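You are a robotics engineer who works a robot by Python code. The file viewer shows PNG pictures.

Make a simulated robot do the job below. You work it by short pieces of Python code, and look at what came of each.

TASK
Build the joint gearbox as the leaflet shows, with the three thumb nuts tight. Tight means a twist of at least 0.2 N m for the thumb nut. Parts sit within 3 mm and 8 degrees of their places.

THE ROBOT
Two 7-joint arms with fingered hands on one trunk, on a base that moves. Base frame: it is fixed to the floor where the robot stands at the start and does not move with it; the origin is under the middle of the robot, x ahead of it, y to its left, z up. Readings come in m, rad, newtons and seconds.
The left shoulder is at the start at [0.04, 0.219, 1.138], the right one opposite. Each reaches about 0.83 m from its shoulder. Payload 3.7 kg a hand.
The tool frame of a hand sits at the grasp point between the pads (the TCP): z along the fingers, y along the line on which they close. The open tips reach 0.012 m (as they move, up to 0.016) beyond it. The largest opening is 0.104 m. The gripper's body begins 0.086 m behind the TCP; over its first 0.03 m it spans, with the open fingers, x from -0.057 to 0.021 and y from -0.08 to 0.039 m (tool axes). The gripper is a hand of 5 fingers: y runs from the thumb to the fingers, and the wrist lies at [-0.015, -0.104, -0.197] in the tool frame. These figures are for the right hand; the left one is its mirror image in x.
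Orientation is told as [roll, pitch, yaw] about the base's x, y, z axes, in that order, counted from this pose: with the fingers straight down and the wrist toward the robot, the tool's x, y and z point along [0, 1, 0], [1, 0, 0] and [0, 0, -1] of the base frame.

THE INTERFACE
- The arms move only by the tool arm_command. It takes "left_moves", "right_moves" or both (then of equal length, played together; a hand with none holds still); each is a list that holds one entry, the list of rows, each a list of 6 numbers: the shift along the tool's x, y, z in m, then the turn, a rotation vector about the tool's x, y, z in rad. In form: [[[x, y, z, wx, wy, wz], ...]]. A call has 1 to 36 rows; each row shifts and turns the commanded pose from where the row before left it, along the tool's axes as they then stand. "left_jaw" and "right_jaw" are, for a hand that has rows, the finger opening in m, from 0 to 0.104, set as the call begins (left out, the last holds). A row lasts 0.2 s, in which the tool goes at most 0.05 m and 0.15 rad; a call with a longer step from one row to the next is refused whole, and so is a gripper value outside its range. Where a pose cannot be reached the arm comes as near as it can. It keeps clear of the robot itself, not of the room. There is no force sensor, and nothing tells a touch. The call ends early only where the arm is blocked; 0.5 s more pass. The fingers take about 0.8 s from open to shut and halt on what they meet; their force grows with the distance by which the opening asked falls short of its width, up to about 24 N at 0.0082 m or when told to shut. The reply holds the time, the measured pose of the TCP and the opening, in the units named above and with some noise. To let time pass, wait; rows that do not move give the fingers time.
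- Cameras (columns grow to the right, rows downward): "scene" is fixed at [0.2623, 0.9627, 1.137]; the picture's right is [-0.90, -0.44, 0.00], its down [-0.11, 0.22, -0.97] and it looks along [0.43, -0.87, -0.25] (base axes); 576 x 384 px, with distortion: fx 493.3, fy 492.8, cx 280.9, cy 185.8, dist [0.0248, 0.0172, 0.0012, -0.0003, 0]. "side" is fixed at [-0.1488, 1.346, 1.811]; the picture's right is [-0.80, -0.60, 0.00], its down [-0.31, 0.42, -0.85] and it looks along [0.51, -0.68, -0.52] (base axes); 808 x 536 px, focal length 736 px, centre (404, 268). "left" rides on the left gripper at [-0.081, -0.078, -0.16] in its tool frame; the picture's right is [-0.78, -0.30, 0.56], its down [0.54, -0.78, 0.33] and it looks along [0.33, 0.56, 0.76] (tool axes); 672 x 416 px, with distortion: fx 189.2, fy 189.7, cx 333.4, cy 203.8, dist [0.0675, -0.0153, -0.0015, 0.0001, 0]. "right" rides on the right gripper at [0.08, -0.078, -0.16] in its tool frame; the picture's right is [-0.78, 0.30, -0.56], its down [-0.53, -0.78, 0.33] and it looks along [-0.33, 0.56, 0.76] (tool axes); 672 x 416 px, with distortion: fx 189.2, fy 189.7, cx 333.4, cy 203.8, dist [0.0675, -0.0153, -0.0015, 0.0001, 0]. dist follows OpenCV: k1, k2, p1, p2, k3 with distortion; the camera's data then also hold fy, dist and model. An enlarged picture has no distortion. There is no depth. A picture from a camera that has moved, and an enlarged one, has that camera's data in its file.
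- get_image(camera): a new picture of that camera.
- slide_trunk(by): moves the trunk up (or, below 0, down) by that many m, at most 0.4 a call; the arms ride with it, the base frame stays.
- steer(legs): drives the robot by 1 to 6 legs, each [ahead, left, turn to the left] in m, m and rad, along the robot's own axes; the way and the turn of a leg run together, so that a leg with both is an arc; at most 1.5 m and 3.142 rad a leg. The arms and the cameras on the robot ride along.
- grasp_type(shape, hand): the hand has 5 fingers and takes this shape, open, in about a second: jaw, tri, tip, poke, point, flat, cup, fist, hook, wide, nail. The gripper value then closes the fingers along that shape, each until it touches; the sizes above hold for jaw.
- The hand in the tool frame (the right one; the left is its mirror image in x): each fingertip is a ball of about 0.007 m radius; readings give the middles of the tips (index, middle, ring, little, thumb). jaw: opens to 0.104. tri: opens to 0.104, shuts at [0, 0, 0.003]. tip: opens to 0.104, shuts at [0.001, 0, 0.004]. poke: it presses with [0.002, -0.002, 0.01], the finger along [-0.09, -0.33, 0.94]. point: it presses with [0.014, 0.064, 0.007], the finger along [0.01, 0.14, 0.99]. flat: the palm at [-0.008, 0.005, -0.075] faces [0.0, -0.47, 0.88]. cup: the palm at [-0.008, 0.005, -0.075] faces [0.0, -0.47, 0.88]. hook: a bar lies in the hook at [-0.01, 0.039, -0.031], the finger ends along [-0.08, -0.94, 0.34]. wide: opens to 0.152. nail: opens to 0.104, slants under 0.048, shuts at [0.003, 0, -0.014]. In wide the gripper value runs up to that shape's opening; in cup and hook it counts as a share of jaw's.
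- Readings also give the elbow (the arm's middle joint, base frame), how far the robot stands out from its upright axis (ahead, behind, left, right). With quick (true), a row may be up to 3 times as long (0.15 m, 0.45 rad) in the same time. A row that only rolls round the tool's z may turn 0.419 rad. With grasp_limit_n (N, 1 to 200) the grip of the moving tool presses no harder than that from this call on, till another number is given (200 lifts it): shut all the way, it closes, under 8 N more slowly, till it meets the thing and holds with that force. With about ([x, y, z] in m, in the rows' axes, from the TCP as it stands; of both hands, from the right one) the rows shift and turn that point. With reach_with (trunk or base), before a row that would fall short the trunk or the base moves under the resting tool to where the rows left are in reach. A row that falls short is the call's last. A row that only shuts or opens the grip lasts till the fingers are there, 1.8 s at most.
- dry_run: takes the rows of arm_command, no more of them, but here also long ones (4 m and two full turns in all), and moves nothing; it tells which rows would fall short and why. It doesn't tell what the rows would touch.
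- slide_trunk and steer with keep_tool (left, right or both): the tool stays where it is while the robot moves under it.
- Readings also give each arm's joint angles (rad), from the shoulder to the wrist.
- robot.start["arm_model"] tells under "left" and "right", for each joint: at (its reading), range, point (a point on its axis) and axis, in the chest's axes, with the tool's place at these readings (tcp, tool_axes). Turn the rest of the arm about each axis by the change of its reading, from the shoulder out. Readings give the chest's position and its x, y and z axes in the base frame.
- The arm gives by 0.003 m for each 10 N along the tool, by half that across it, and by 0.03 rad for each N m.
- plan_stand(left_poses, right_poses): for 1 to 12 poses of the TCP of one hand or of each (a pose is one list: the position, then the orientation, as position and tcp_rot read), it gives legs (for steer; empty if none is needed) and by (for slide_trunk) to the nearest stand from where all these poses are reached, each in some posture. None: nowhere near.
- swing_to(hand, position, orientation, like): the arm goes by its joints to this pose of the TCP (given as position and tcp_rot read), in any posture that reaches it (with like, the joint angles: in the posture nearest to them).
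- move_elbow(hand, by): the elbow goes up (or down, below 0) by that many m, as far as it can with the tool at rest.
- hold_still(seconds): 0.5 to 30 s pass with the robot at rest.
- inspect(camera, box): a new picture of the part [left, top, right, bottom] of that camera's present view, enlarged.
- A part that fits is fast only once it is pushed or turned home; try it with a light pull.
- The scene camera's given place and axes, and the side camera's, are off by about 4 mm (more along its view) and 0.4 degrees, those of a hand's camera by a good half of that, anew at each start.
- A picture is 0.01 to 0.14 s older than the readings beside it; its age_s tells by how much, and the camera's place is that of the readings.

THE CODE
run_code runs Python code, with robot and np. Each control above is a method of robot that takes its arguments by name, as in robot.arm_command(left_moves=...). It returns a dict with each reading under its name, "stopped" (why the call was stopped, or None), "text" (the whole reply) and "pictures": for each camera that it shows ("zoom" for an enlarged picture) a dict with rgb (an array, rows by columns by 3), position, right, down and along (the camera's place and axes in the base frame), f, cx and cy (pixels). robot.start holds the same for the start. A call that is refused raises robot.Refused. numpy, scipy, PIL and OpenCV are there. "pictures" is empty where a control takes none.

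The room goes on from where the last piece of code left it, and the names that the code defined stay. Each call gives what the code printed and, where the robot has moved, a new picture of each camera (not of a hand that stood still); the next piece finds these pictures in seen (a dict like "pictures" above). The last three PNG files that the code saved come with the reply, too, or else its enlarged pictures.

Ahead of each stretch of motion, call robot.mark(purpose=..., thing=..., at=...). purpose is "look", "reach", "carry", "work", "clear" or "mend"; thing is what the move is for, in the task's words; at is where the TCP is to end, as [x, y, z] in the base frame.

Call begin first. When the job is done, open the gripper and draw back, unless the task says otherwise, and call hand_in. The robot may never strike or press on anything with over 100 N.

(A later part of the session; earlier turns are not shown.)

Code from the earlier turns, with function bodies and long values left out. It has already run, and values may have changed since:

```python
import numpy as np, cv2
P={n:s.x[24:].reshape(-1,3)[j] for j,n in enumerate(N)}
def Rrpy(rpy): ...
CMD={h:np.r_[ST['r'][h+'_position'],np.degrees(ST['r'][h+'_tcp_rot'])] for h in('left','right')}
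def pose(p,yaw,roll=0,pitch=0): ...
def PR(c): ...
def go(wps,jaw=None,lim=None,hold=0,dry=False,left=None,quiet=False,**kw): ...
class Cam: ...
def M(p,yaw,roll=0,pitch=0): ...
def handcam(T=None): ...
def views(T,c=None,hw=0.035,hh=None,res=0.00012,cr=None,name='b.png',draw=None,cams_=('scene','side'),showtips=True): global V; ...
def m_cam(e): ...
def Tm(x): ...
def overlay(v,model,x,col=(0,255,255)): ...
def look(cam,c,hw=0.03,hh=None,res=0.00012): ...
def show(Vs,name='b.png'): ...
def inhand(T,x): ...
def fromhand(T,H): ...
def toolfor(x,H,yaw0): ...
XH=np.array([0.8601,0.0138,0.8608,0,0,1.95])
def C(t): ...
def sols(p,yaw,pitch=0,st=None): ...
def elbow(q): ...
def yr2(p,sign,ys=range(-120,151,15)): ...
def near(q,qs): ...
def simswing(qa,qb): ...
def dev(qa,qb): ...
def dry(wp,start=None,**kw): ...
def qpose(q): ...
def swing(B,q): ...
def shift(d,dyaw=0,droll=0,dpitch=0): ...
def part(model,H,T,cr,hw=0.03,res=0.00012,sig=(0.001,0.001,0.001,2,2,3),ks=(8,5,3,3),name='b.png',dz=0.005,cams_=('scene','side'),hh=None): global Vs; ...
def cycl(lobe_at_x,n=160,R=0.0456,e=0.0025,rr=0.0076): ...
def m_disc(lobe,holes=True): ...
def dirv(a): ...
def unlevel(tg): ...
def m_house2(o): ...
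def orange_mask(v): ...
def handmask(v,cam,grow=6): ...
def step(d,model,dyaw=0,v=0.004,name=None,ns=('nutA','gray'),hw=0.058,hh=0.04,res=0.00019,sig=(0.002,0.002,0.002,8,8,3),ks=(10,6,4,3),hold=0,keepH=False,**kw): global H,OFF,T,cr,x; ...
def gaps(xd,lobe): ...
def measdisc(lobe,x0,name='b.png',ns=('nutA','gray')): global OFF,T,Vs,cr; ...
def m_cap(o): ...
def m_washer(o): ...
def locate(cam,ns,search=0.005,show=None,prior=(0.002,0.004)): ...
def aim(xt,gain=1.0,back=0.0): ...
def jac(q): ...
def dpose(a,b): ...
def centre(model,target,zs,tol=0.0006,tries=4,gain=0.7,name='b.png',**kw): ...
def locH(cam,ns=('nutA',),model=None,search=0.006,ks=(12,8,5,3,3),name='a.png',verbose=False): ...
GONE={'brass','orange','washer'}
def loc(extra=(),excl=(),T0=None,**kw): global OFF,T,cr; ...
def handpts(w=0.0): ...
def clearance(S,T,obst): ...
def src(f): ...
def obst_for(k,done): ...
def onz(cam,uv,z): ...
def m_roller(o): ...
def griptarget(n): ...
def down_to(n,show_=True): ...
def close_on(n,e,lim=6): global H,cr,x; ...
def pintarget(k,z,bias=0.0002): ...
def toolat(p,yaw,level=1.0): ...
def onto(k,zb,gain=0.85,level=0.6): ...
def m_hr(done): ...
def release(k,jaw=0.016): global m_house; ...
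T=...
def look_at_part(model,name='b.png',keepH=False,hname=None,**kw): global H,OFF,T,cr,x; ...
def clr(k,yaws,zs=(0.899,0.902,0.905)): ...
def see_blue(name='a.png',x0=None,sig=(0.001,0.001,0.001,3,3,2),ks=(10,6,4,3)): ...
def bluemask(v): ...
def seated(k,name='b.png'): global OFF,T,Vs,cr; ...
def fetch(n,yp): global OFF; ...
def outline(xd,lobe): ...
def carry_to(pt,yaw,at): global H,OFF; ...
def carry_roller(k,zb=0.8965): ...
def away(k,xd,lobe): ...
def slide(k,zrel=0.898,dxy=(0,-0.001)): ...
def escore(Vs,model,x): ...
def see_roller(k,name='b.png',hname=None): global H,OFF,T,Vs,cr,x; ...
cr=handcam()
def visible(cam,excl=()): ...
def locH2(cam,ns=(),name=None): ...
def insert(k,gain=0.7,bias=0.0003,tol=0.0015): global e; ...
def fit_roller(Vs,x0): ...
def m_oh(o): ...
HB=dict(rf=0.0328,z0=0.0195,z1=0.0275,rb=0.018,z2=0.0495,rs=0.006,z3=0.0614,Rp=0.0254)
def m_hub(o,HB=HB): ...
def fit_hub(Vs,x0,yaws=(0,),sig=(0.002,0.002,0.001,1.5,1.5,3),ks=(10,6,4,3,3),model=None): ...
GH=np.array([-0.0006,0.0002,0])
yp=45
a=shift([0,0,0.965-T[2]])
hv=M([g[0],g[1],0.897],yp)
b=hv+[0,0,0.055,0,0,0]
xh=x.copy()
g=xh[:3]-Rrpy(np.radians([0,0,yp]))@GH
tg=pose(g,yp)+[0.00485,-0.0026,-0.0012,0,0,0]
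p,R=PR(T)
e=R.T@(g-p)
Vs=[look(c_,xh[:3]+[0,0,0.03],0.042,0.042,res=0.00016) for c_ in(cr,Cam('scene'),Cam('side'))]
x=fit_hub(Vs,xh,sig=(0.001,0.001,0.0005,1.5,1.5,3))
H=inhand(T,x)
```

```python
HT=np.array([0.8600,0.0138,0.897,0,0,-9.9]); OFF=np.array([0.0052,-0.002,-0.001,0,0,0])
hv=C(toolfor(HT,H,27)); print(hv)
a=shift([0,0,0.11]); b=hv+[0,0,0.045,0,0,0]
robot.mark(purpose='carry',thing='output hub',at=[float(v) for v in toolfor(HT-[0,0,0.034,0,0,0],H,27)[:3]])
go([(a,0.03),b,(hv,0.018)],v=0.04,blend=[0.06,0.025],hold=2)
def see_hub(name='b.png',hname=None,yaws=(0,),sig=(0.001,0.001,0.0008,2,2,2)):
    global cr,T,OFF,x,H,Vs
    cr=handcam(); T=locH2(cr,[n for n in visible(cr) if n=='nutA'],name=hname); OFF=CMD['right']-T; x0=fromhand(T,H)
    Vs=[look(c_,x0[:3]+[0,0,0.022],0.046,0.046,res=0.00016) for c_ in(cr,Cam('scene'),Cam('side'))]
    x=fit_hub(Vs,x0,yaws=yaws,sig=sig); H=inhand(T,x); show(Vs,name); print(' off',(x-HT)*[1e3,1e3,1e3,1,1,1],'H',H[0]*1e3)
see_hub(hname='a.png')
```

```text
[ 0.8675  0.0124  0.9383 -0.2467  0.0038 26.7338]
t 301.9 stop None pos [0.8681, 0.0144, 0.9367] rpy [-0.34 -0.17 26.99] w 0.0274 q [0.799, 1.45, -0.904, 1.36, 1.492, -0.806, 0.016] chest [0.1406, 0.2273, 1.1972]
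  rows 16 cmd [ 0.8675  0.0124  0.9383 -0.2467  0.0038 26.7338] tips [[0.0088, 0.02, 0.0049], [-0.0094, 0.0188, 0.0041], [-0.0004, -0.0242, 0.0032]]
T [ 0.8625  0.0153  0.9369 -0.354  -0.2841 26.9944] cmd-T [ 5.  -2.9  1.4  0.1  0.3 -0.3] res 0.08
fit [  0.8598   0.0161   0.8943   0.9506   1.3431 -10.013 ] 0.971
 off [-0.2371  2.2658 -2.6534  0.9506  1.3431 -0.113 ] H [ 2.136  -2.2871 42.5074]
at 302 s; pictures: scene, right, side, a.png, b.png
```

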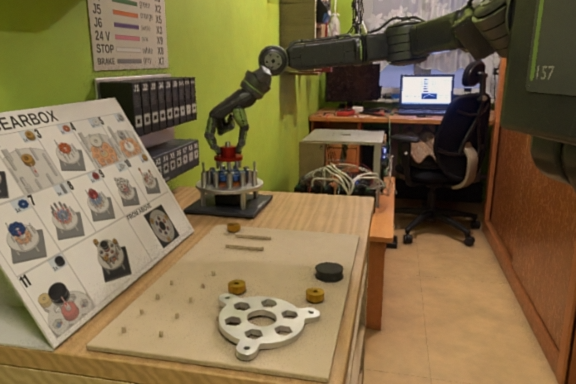

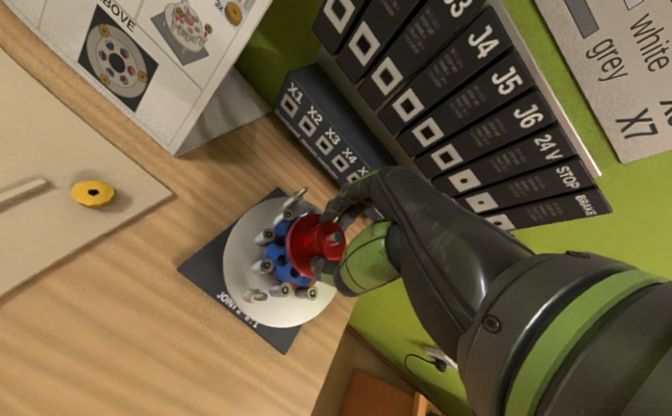

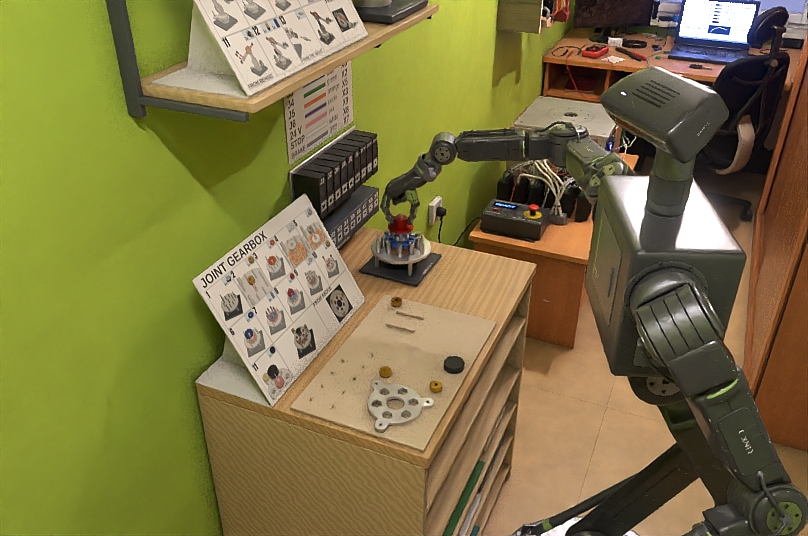

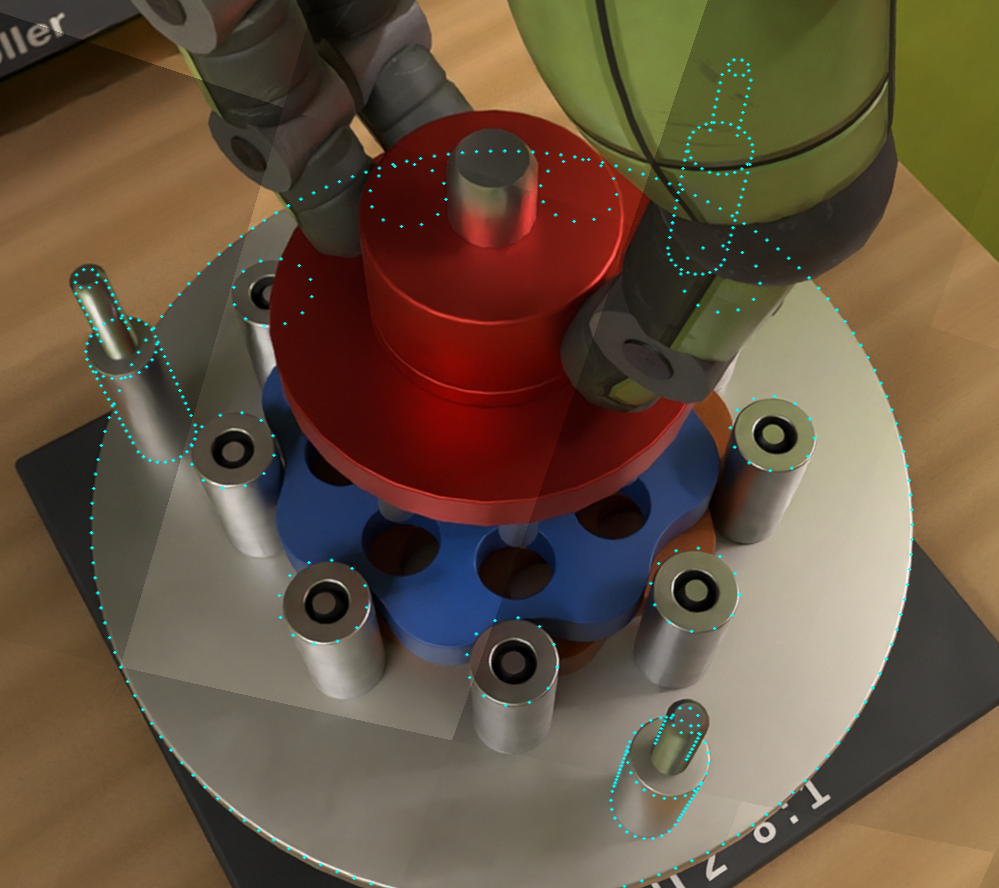

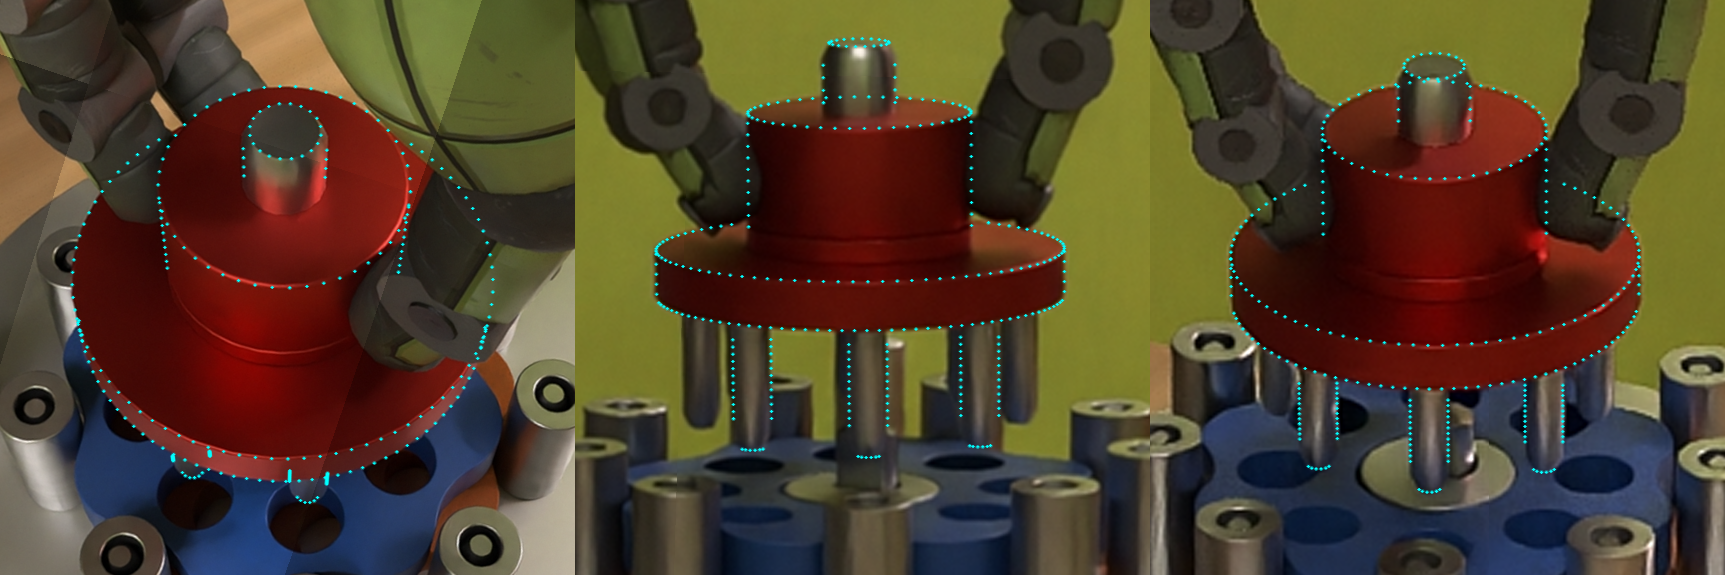

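```python
tgt=HT.copy(); tgt[2]=0.879; tgt[:2]=x[:2]+(HT[:2]-x[:2])*0.65
d=toolfor(tgt,H,27)-T; a=CMD['right']+d; b=a+[0,0,0.009,0,0,0]; print(d*[1e3,1e3,1e3,1,1,1])
go([b,a],v=0.006,blend=0.004,hold=1,quiet=True); see_hub()
```

```text
[ -0.7058  -0.5999 -15.2948  -1.5677  -0.5      0.1388]
T [ 0.8615  0.0147  0.9235 -1.7788 -0.8084 26.9348] cmd-T [ 5.3 -2.9 -0.6 -0.   0.3 -0.1] res 0.11
fit [ 0.8595  0.0148  0.881   0.377   0.2962 -9.7913] 0.925
 off [ -0.4523   1.0364 -16.0003   0.377    0.2962   0.1087] H [ 2.2982 -2.289  42.4427]
at 303 s; pictures: scene, right, side, b.png
```

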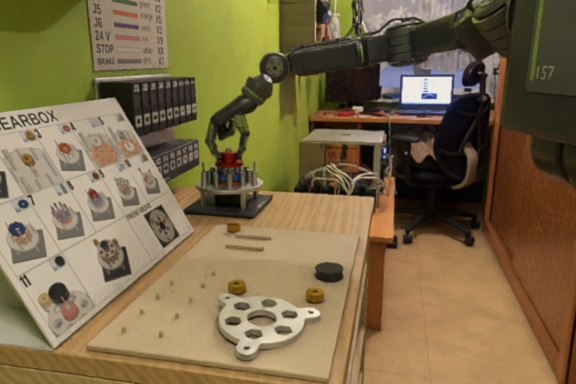

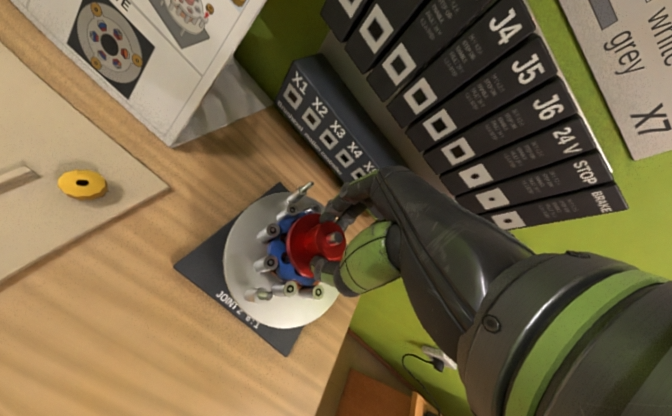

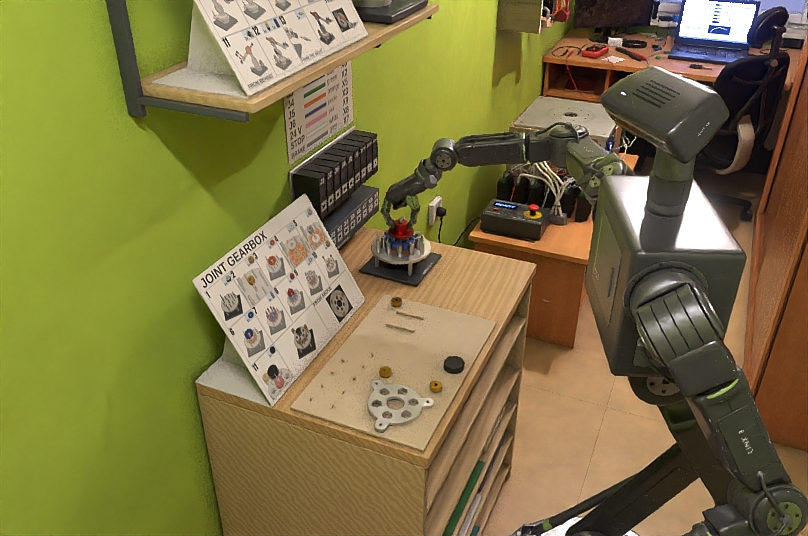

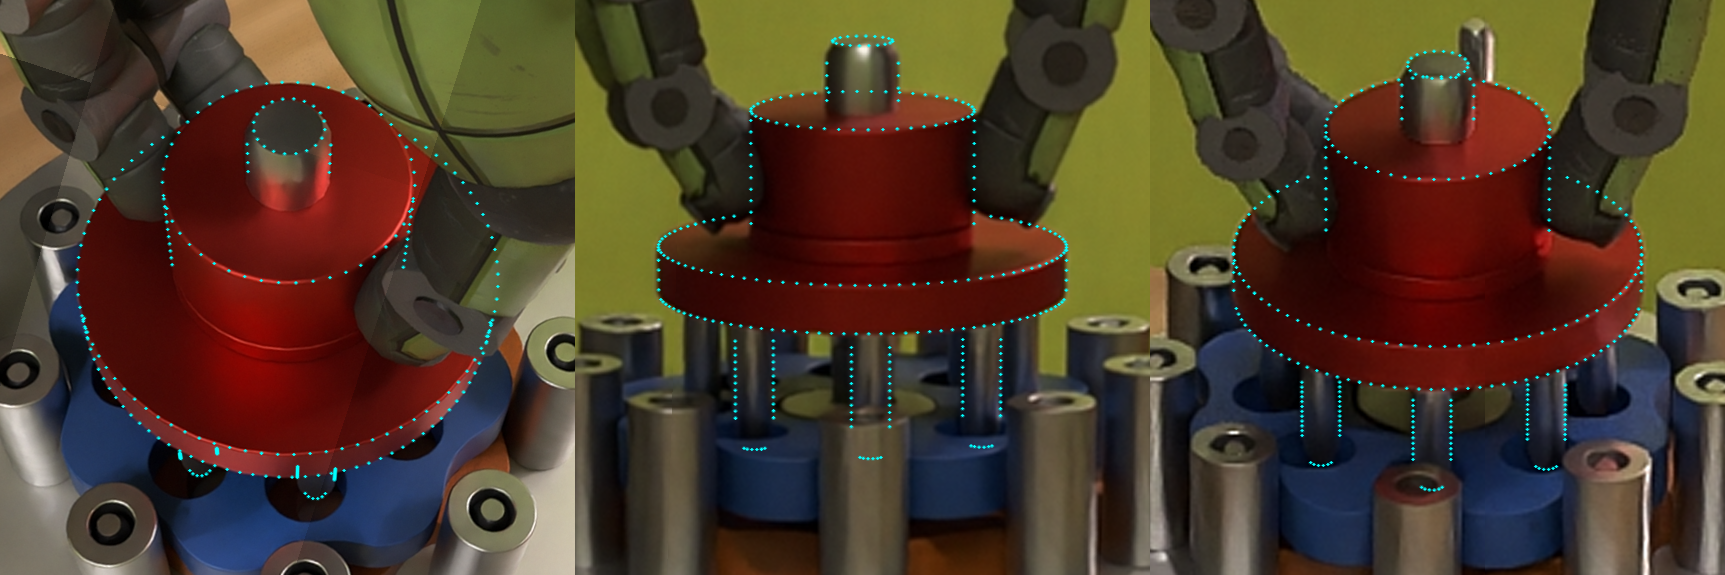

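```python
go([shift([0.0003,-0.0009,-0.0065])],v=0.005,hold=1,quiet=True); see_hub()
```

```text
T [ 0.8627  0.0139  0.9165 -1.7589 -0.7956 26.9282] cmd-T [ 4.4 -2.9  0.  -0.1  0.3 -0.1] res 0.1
fit [ 0.8607  0.014   0.8739  0.3955  0.4316 -9.7324] 0.864
 off [  0.7002   0.2115 -23.0682   0.3955   0.4316   0.1676] H [ 2.3504 -2.3242 42.4454]
at 304 s; pictures: scene, right, side, b.png
```

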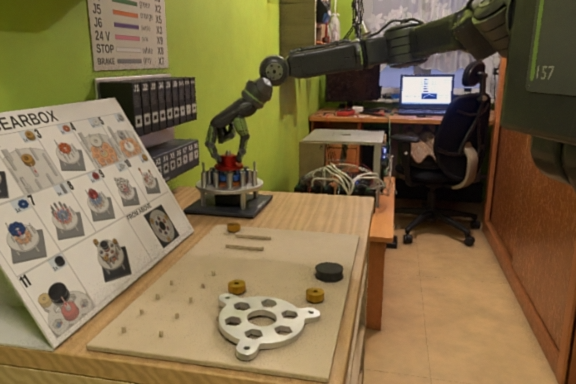

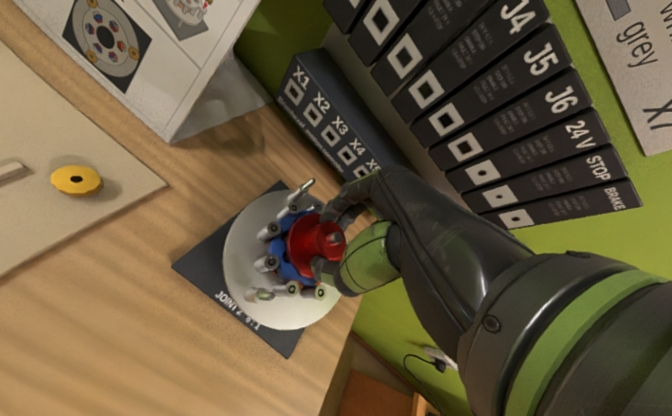

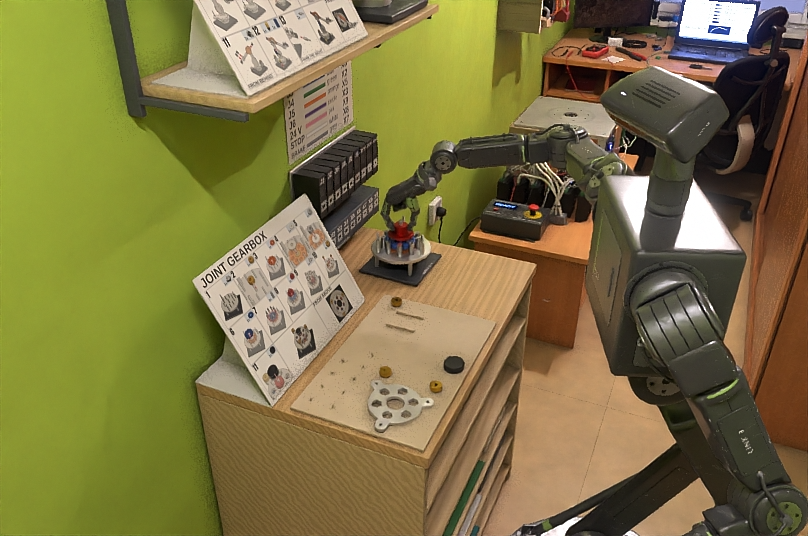

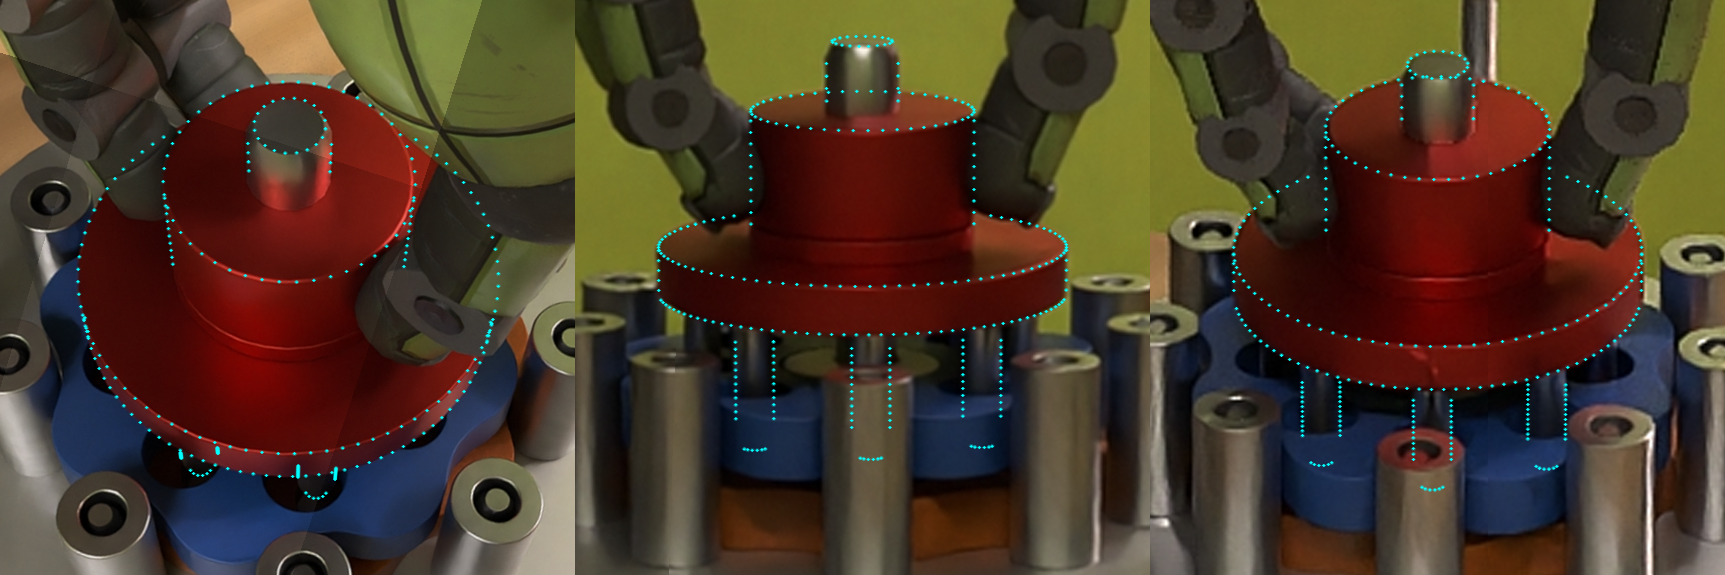

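```python
go([shift([-0.0007,0,-0.0015]),shift([-0.0007,0,-0.0055])],v=0.003,blend=0.001,hold=1,quiet=True); see_hub()
```

```text
T [ 0.8611  0.0136  0.9117 -1.7738 -0.7759 26.92  ] cmd-T [ 5.3 -2.7 -0.7 -0.   0.3 -0. ] res 0.11
fit [ 0.8591  0.0138  0.8691  0.3043  0.3514 -9.7122] 0.831
 off [ -0.9016  -0.0412 -27.9288   0.3043   0.3514   0.1878] H [ 2.3673 -2.2955 42.5594]
at 306 s; pictures: scene, right, side, b.png
```

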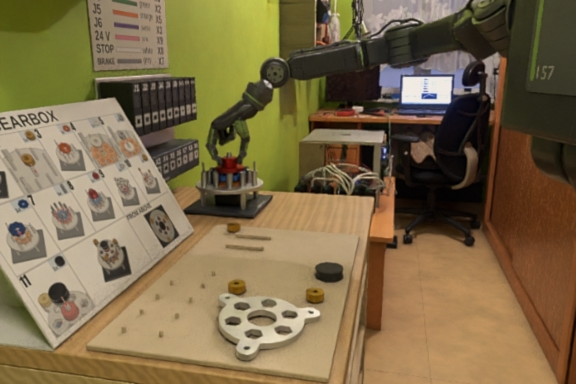

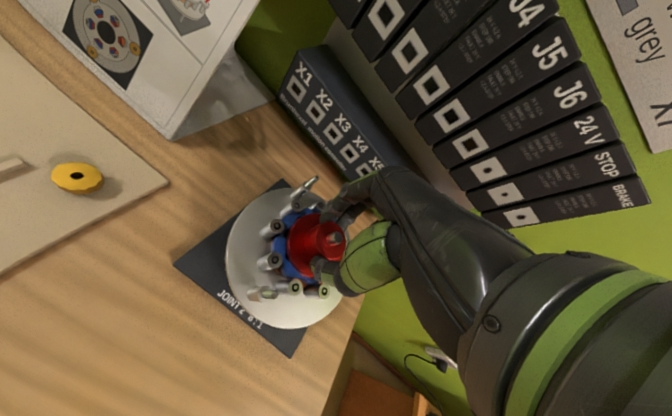

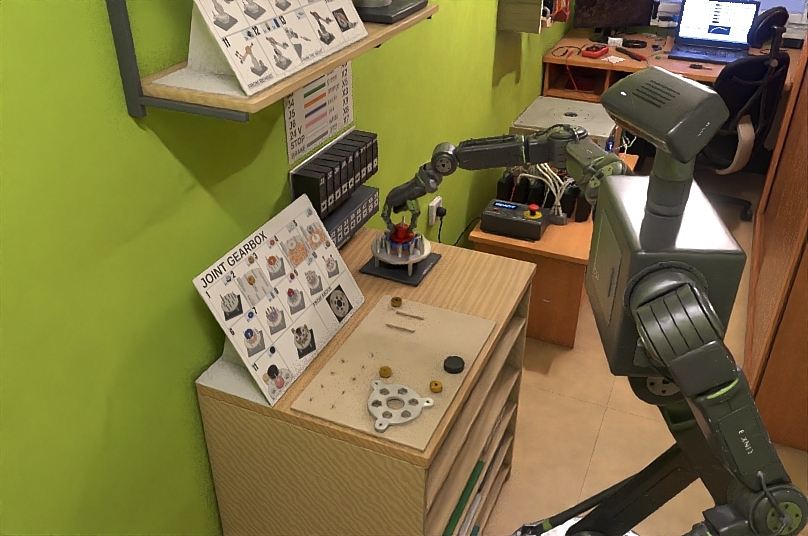

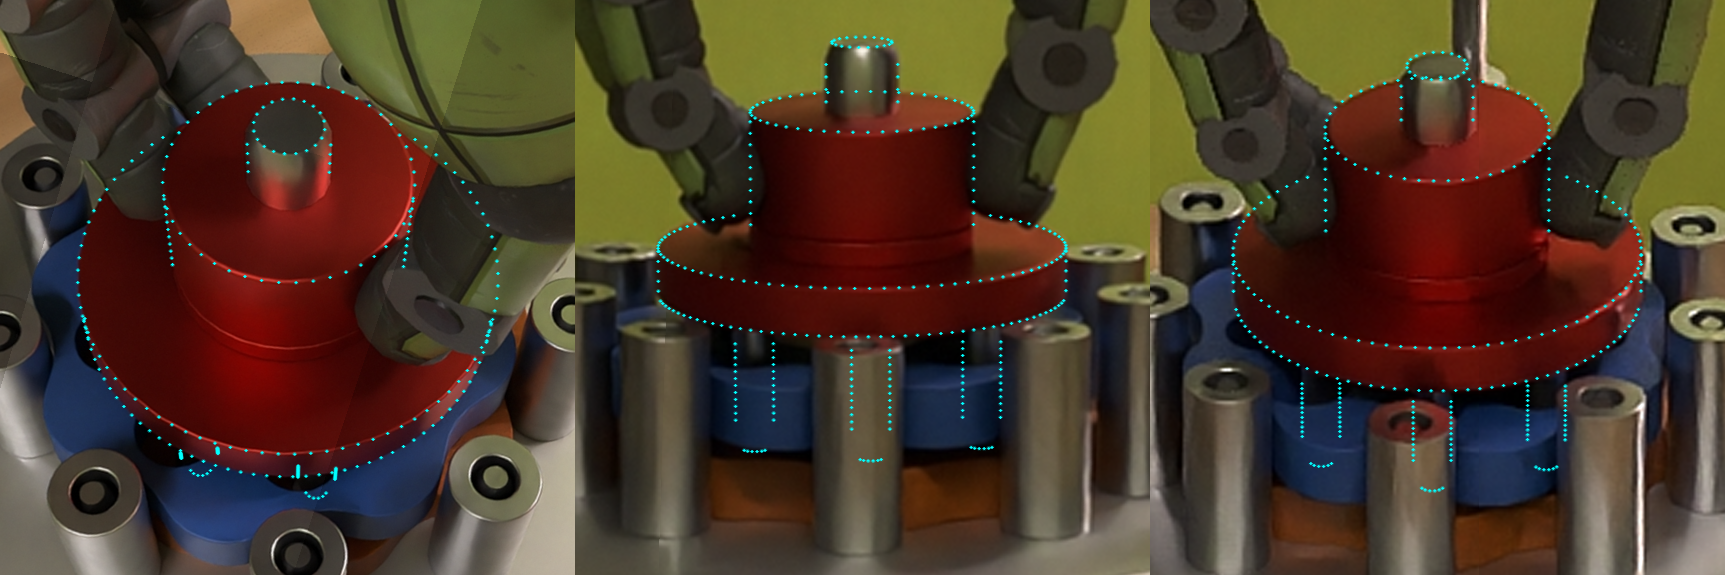

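```python
go([shift([0.0002,0,-0.0066])],v=0.003,hold=1,quiet=True); see_hub()
```

```text
T [ 0.861   0.0143  0.9057 -1.7889 -0.7809 26.9228] cmd-T [ 5.6 -3.3 -1.3 -0.   0.3 -0.1] res 0.14
fit [  0.8592   0.0144   0.8631   0.1757   0.2209 -12.2114] 0.735
 off [ -0.8372   0.5814 -33.8956   0.1757   0.2209  -2.3114] H [ 2.2417 -2.1512 42.5299]
at 307 s; pictures: scene, right, side, b.png
```

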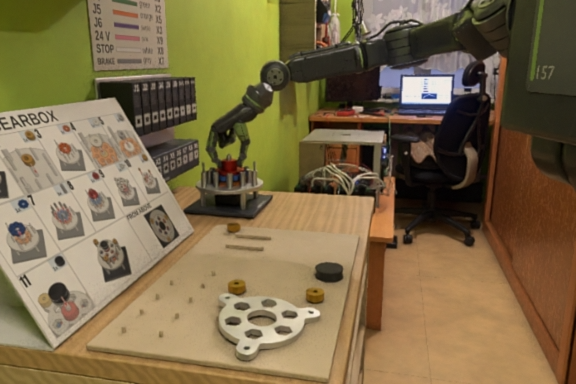

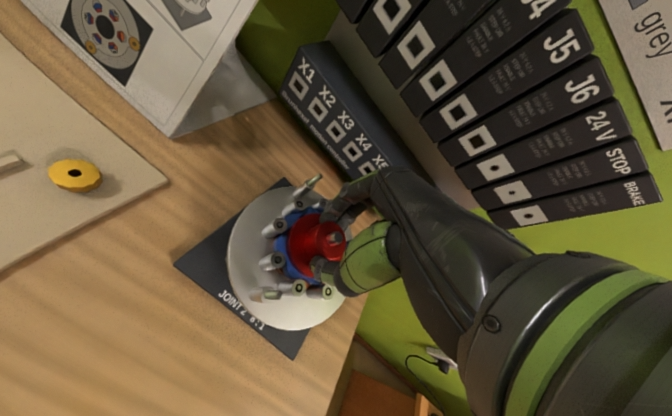

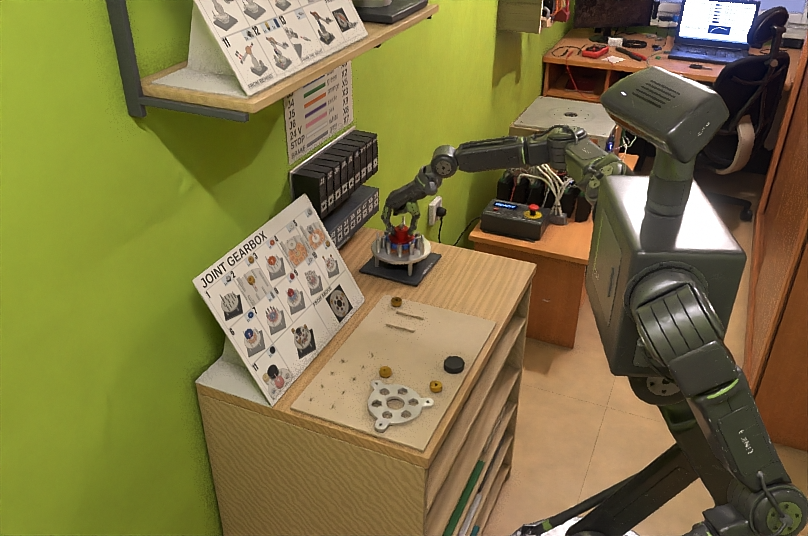

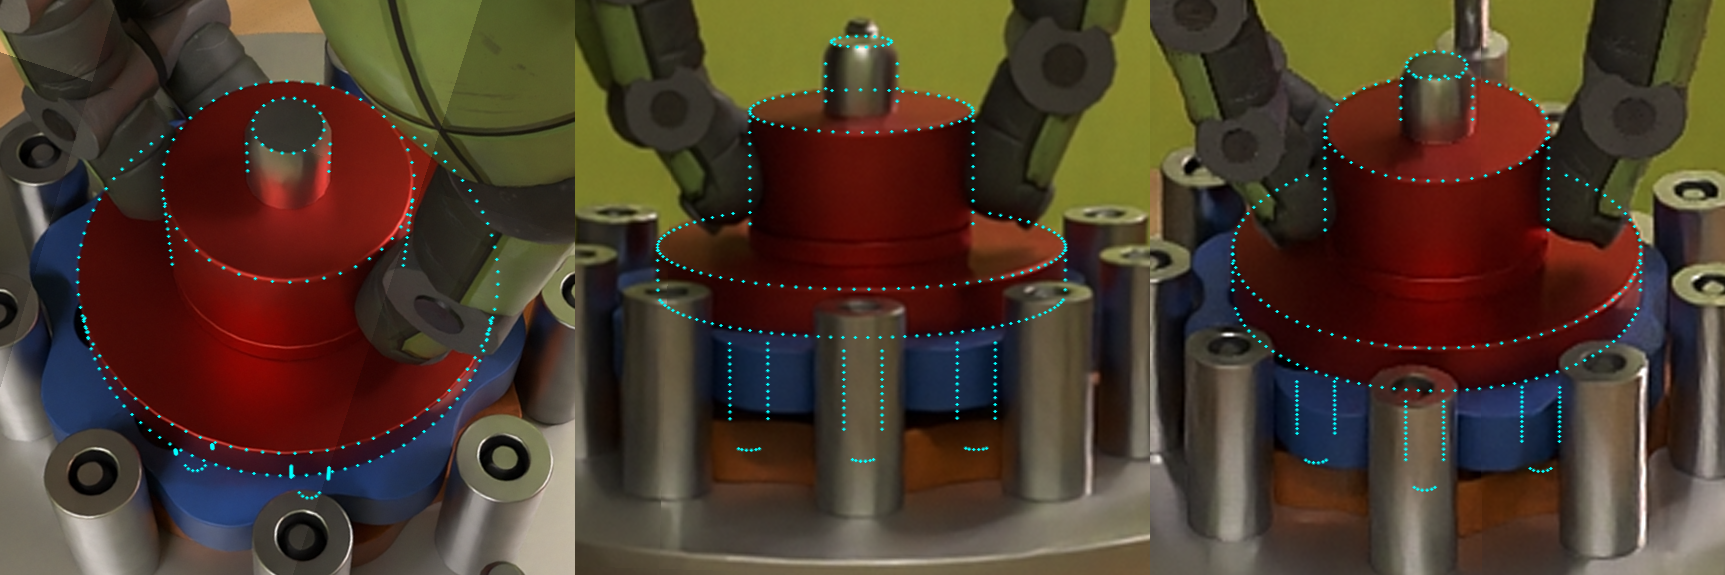

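```python
cc=np.array([0.5306,0.468,0.822])
Vc=[look(Cam(n_),cc,0.088,0.055,res=0.00013) for n_ in('scene','side')]
show(Vc[:1],'a.png'); show(Vc[1:],'b.png')
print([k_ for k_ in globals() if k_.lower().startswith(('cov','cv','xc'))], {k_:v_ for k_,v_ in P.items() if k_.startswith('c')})
```

```text
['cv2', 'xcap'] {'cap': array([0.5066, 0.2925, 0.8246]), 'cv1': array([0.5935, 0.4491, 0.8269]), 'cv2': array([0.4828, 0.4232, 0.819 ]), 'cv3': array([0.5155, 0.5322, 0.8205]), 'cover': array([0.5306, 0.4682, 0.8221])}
at 307 s; pictures: a.png, b.png
```

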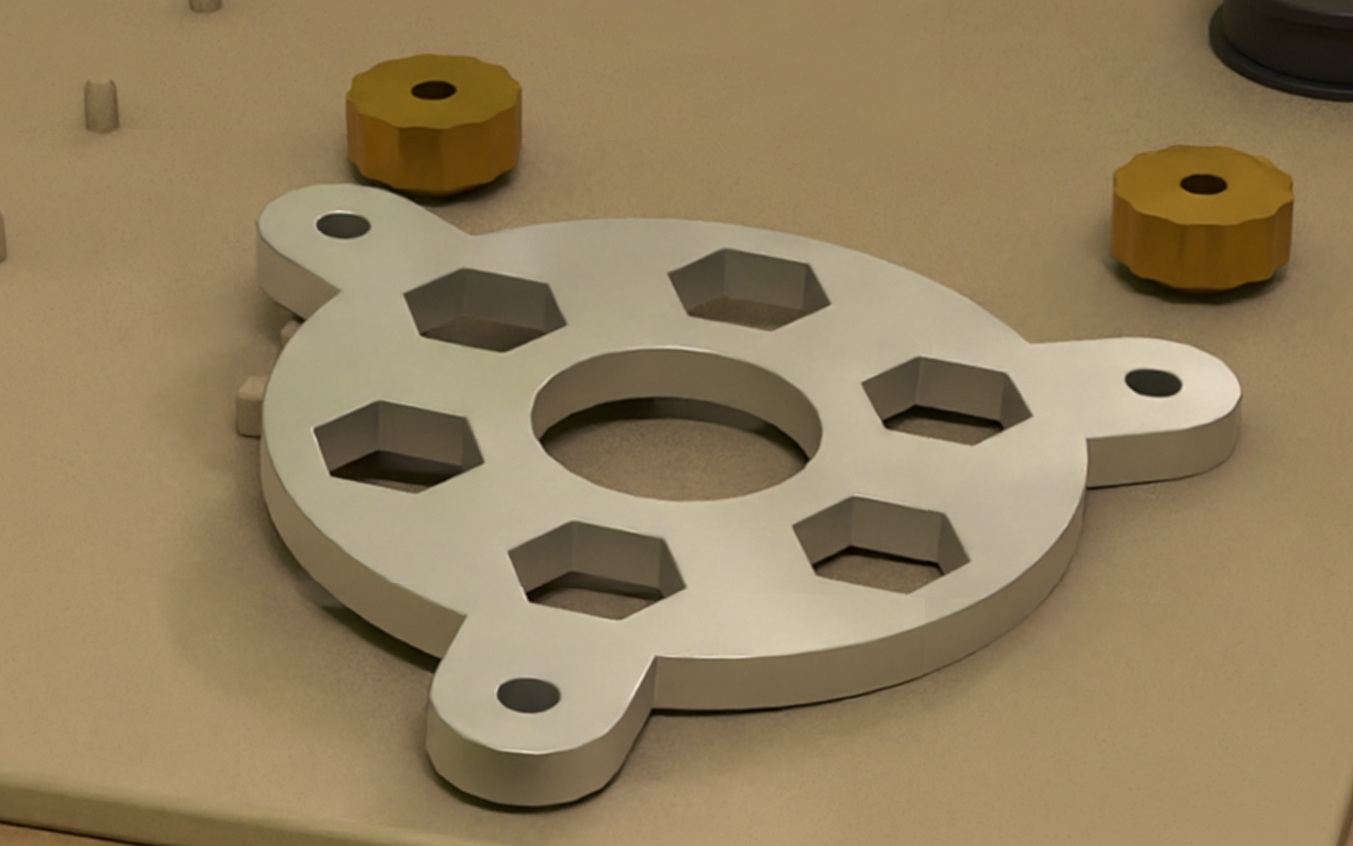

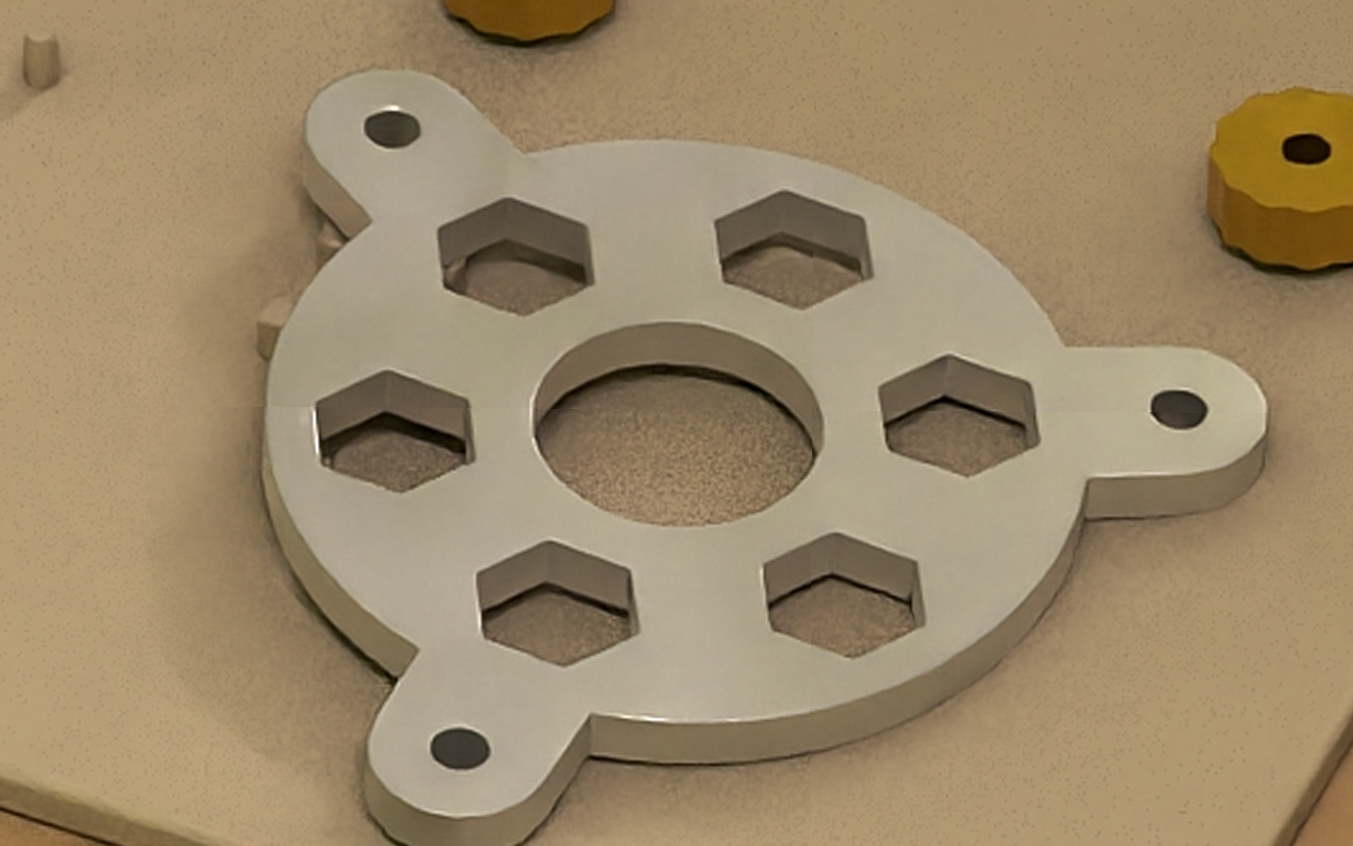

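```python
m_hubtop=lambda o:m_hub(o,dict(HB,Rp=0.0))
def see_hubtop(x0,name='b.png',relocate=True):
    global cr,T,OFF,Vs
    if relocate: cr=handcam(); T=locH2(cr,[n for n in visible(cr) if n=='nutA']); OFF=CMD['right']-T
    Vs=[look(c_,np.array(x0[:3])+[0,0,0.035],0.046,0.04,res=0.00016) for c_ in(cr,Cam('scene'),Cam('side'))]
    xx=fit_hub(Vs,x0,sig=(0.001,0.001,0.0008,1,1,0.01),model=m_hubtop,ks=(8,5,3,3)); show(Vs,name); print(' hub off',(xx[:2]-XH[:2])*1e3,'z',xx[2]); return xx
go([shift([0.0006,-0.0008,0.0005])],hold=1,quiet=True); x=see_hubtop(x+[0.0006,-0.0005,0,0,0,0])
```

```text
T [ 0.8616  0.0129  0.9058 -1.7899 -0.8069 26.9782] cmd-T [ 5.6 -2.8 -0.9 -0.   0.3 -0.1] res 0.1
fit [  0.8597   0.0131   0.8631   0.2254   0.2502 -12.2114] 0.938
 hub off [-0.4099 -0.7086] z 0.8630754636010499
at 307 s; pictures: scene, side, b.png
```

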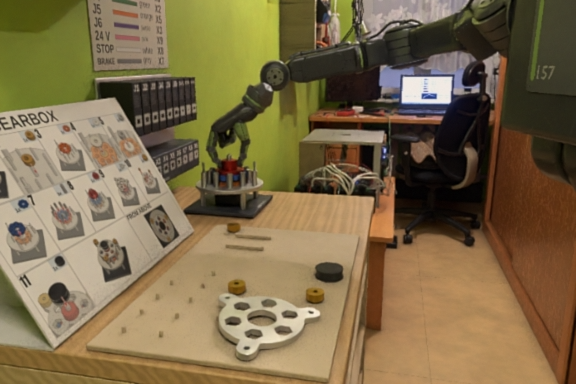

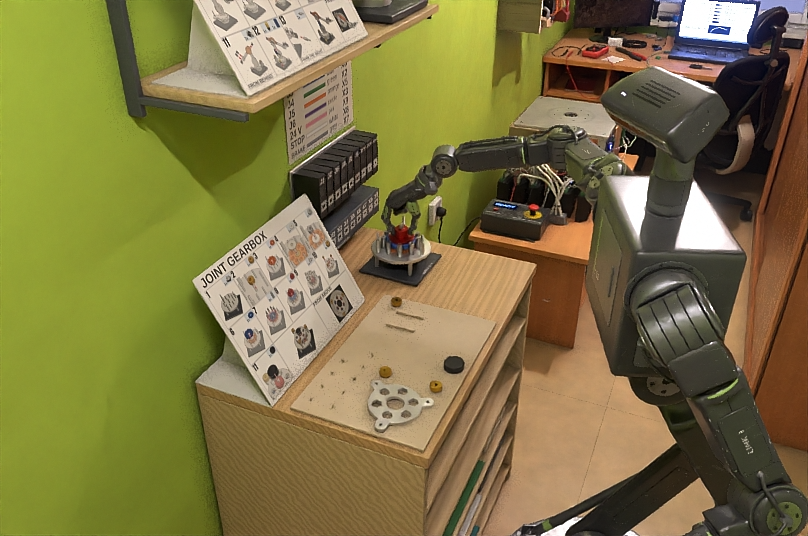

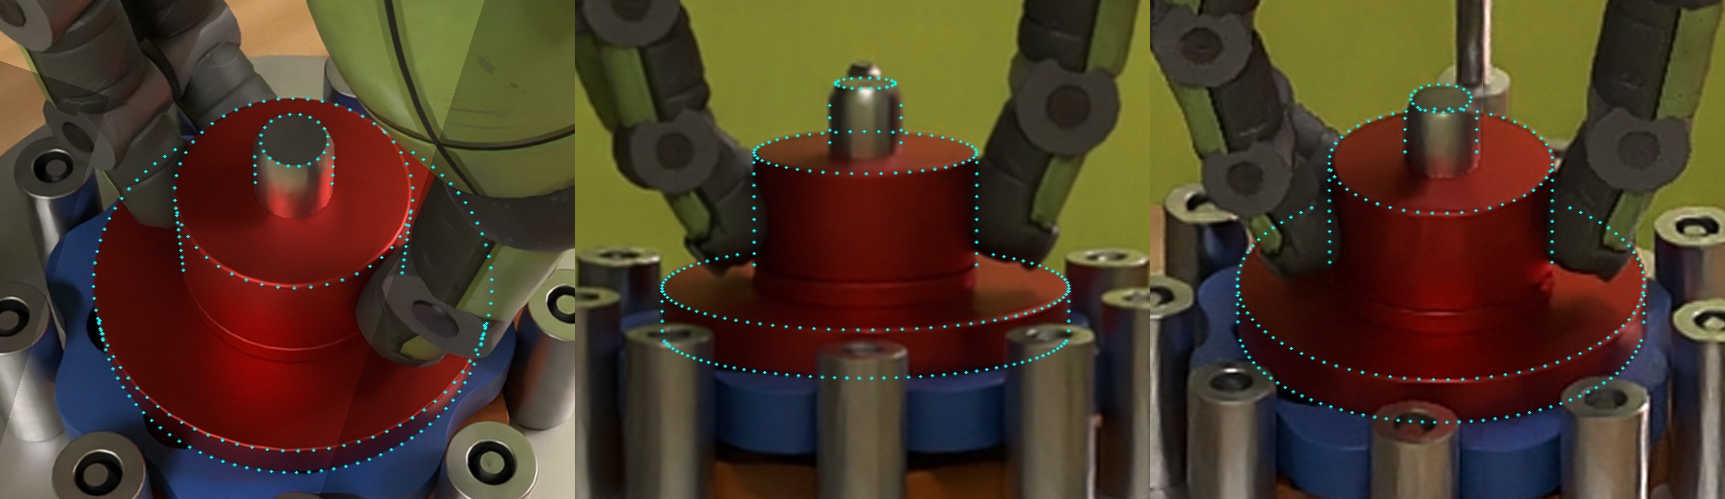

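```python
go([shift([0.0004,0.0003,0])],hold=1,quiet=True); x=see_hubtop(x+[0.0003,0.0005,0,0,0,0],name='a.png')
robot.mark(purpose='clear',thing='output hub',at=[float(v) for v in T[:3]+[0,0,0.06]])
go([],hold=1,jaw=0.046,quiet=True); xhub=see_hubtop(x)
```

```text
T [ 0.8624  0.013   0.906  -1.767  -0.7982 26.9478] cmd-T [ 5.2 -2.6 -1.1 -0.   0.3 -0.1] res 0.12
fit [  0.8603   0.0129   0.8631   0.1414   0.3138 -12.2114] 0.938
 hub off [ 0.1726 -0.8619] z 0.8631259342557343
T [ 0.8623  0.0129  0.9055 -1.8142 -0.7688 26.9458] cmd-T [ 5.2 -2.5 -0.6 -0.   0.3 -0.1] res 0.12
fit [  0.8603   0.0128   0.8629   0.0493   0.0724 -12.2114] 0.967
 hub off [ 0.2475 -0.9962] z 0.862861223776094
at 309 s; pictures: scene, right, side, a.png, b.png
```

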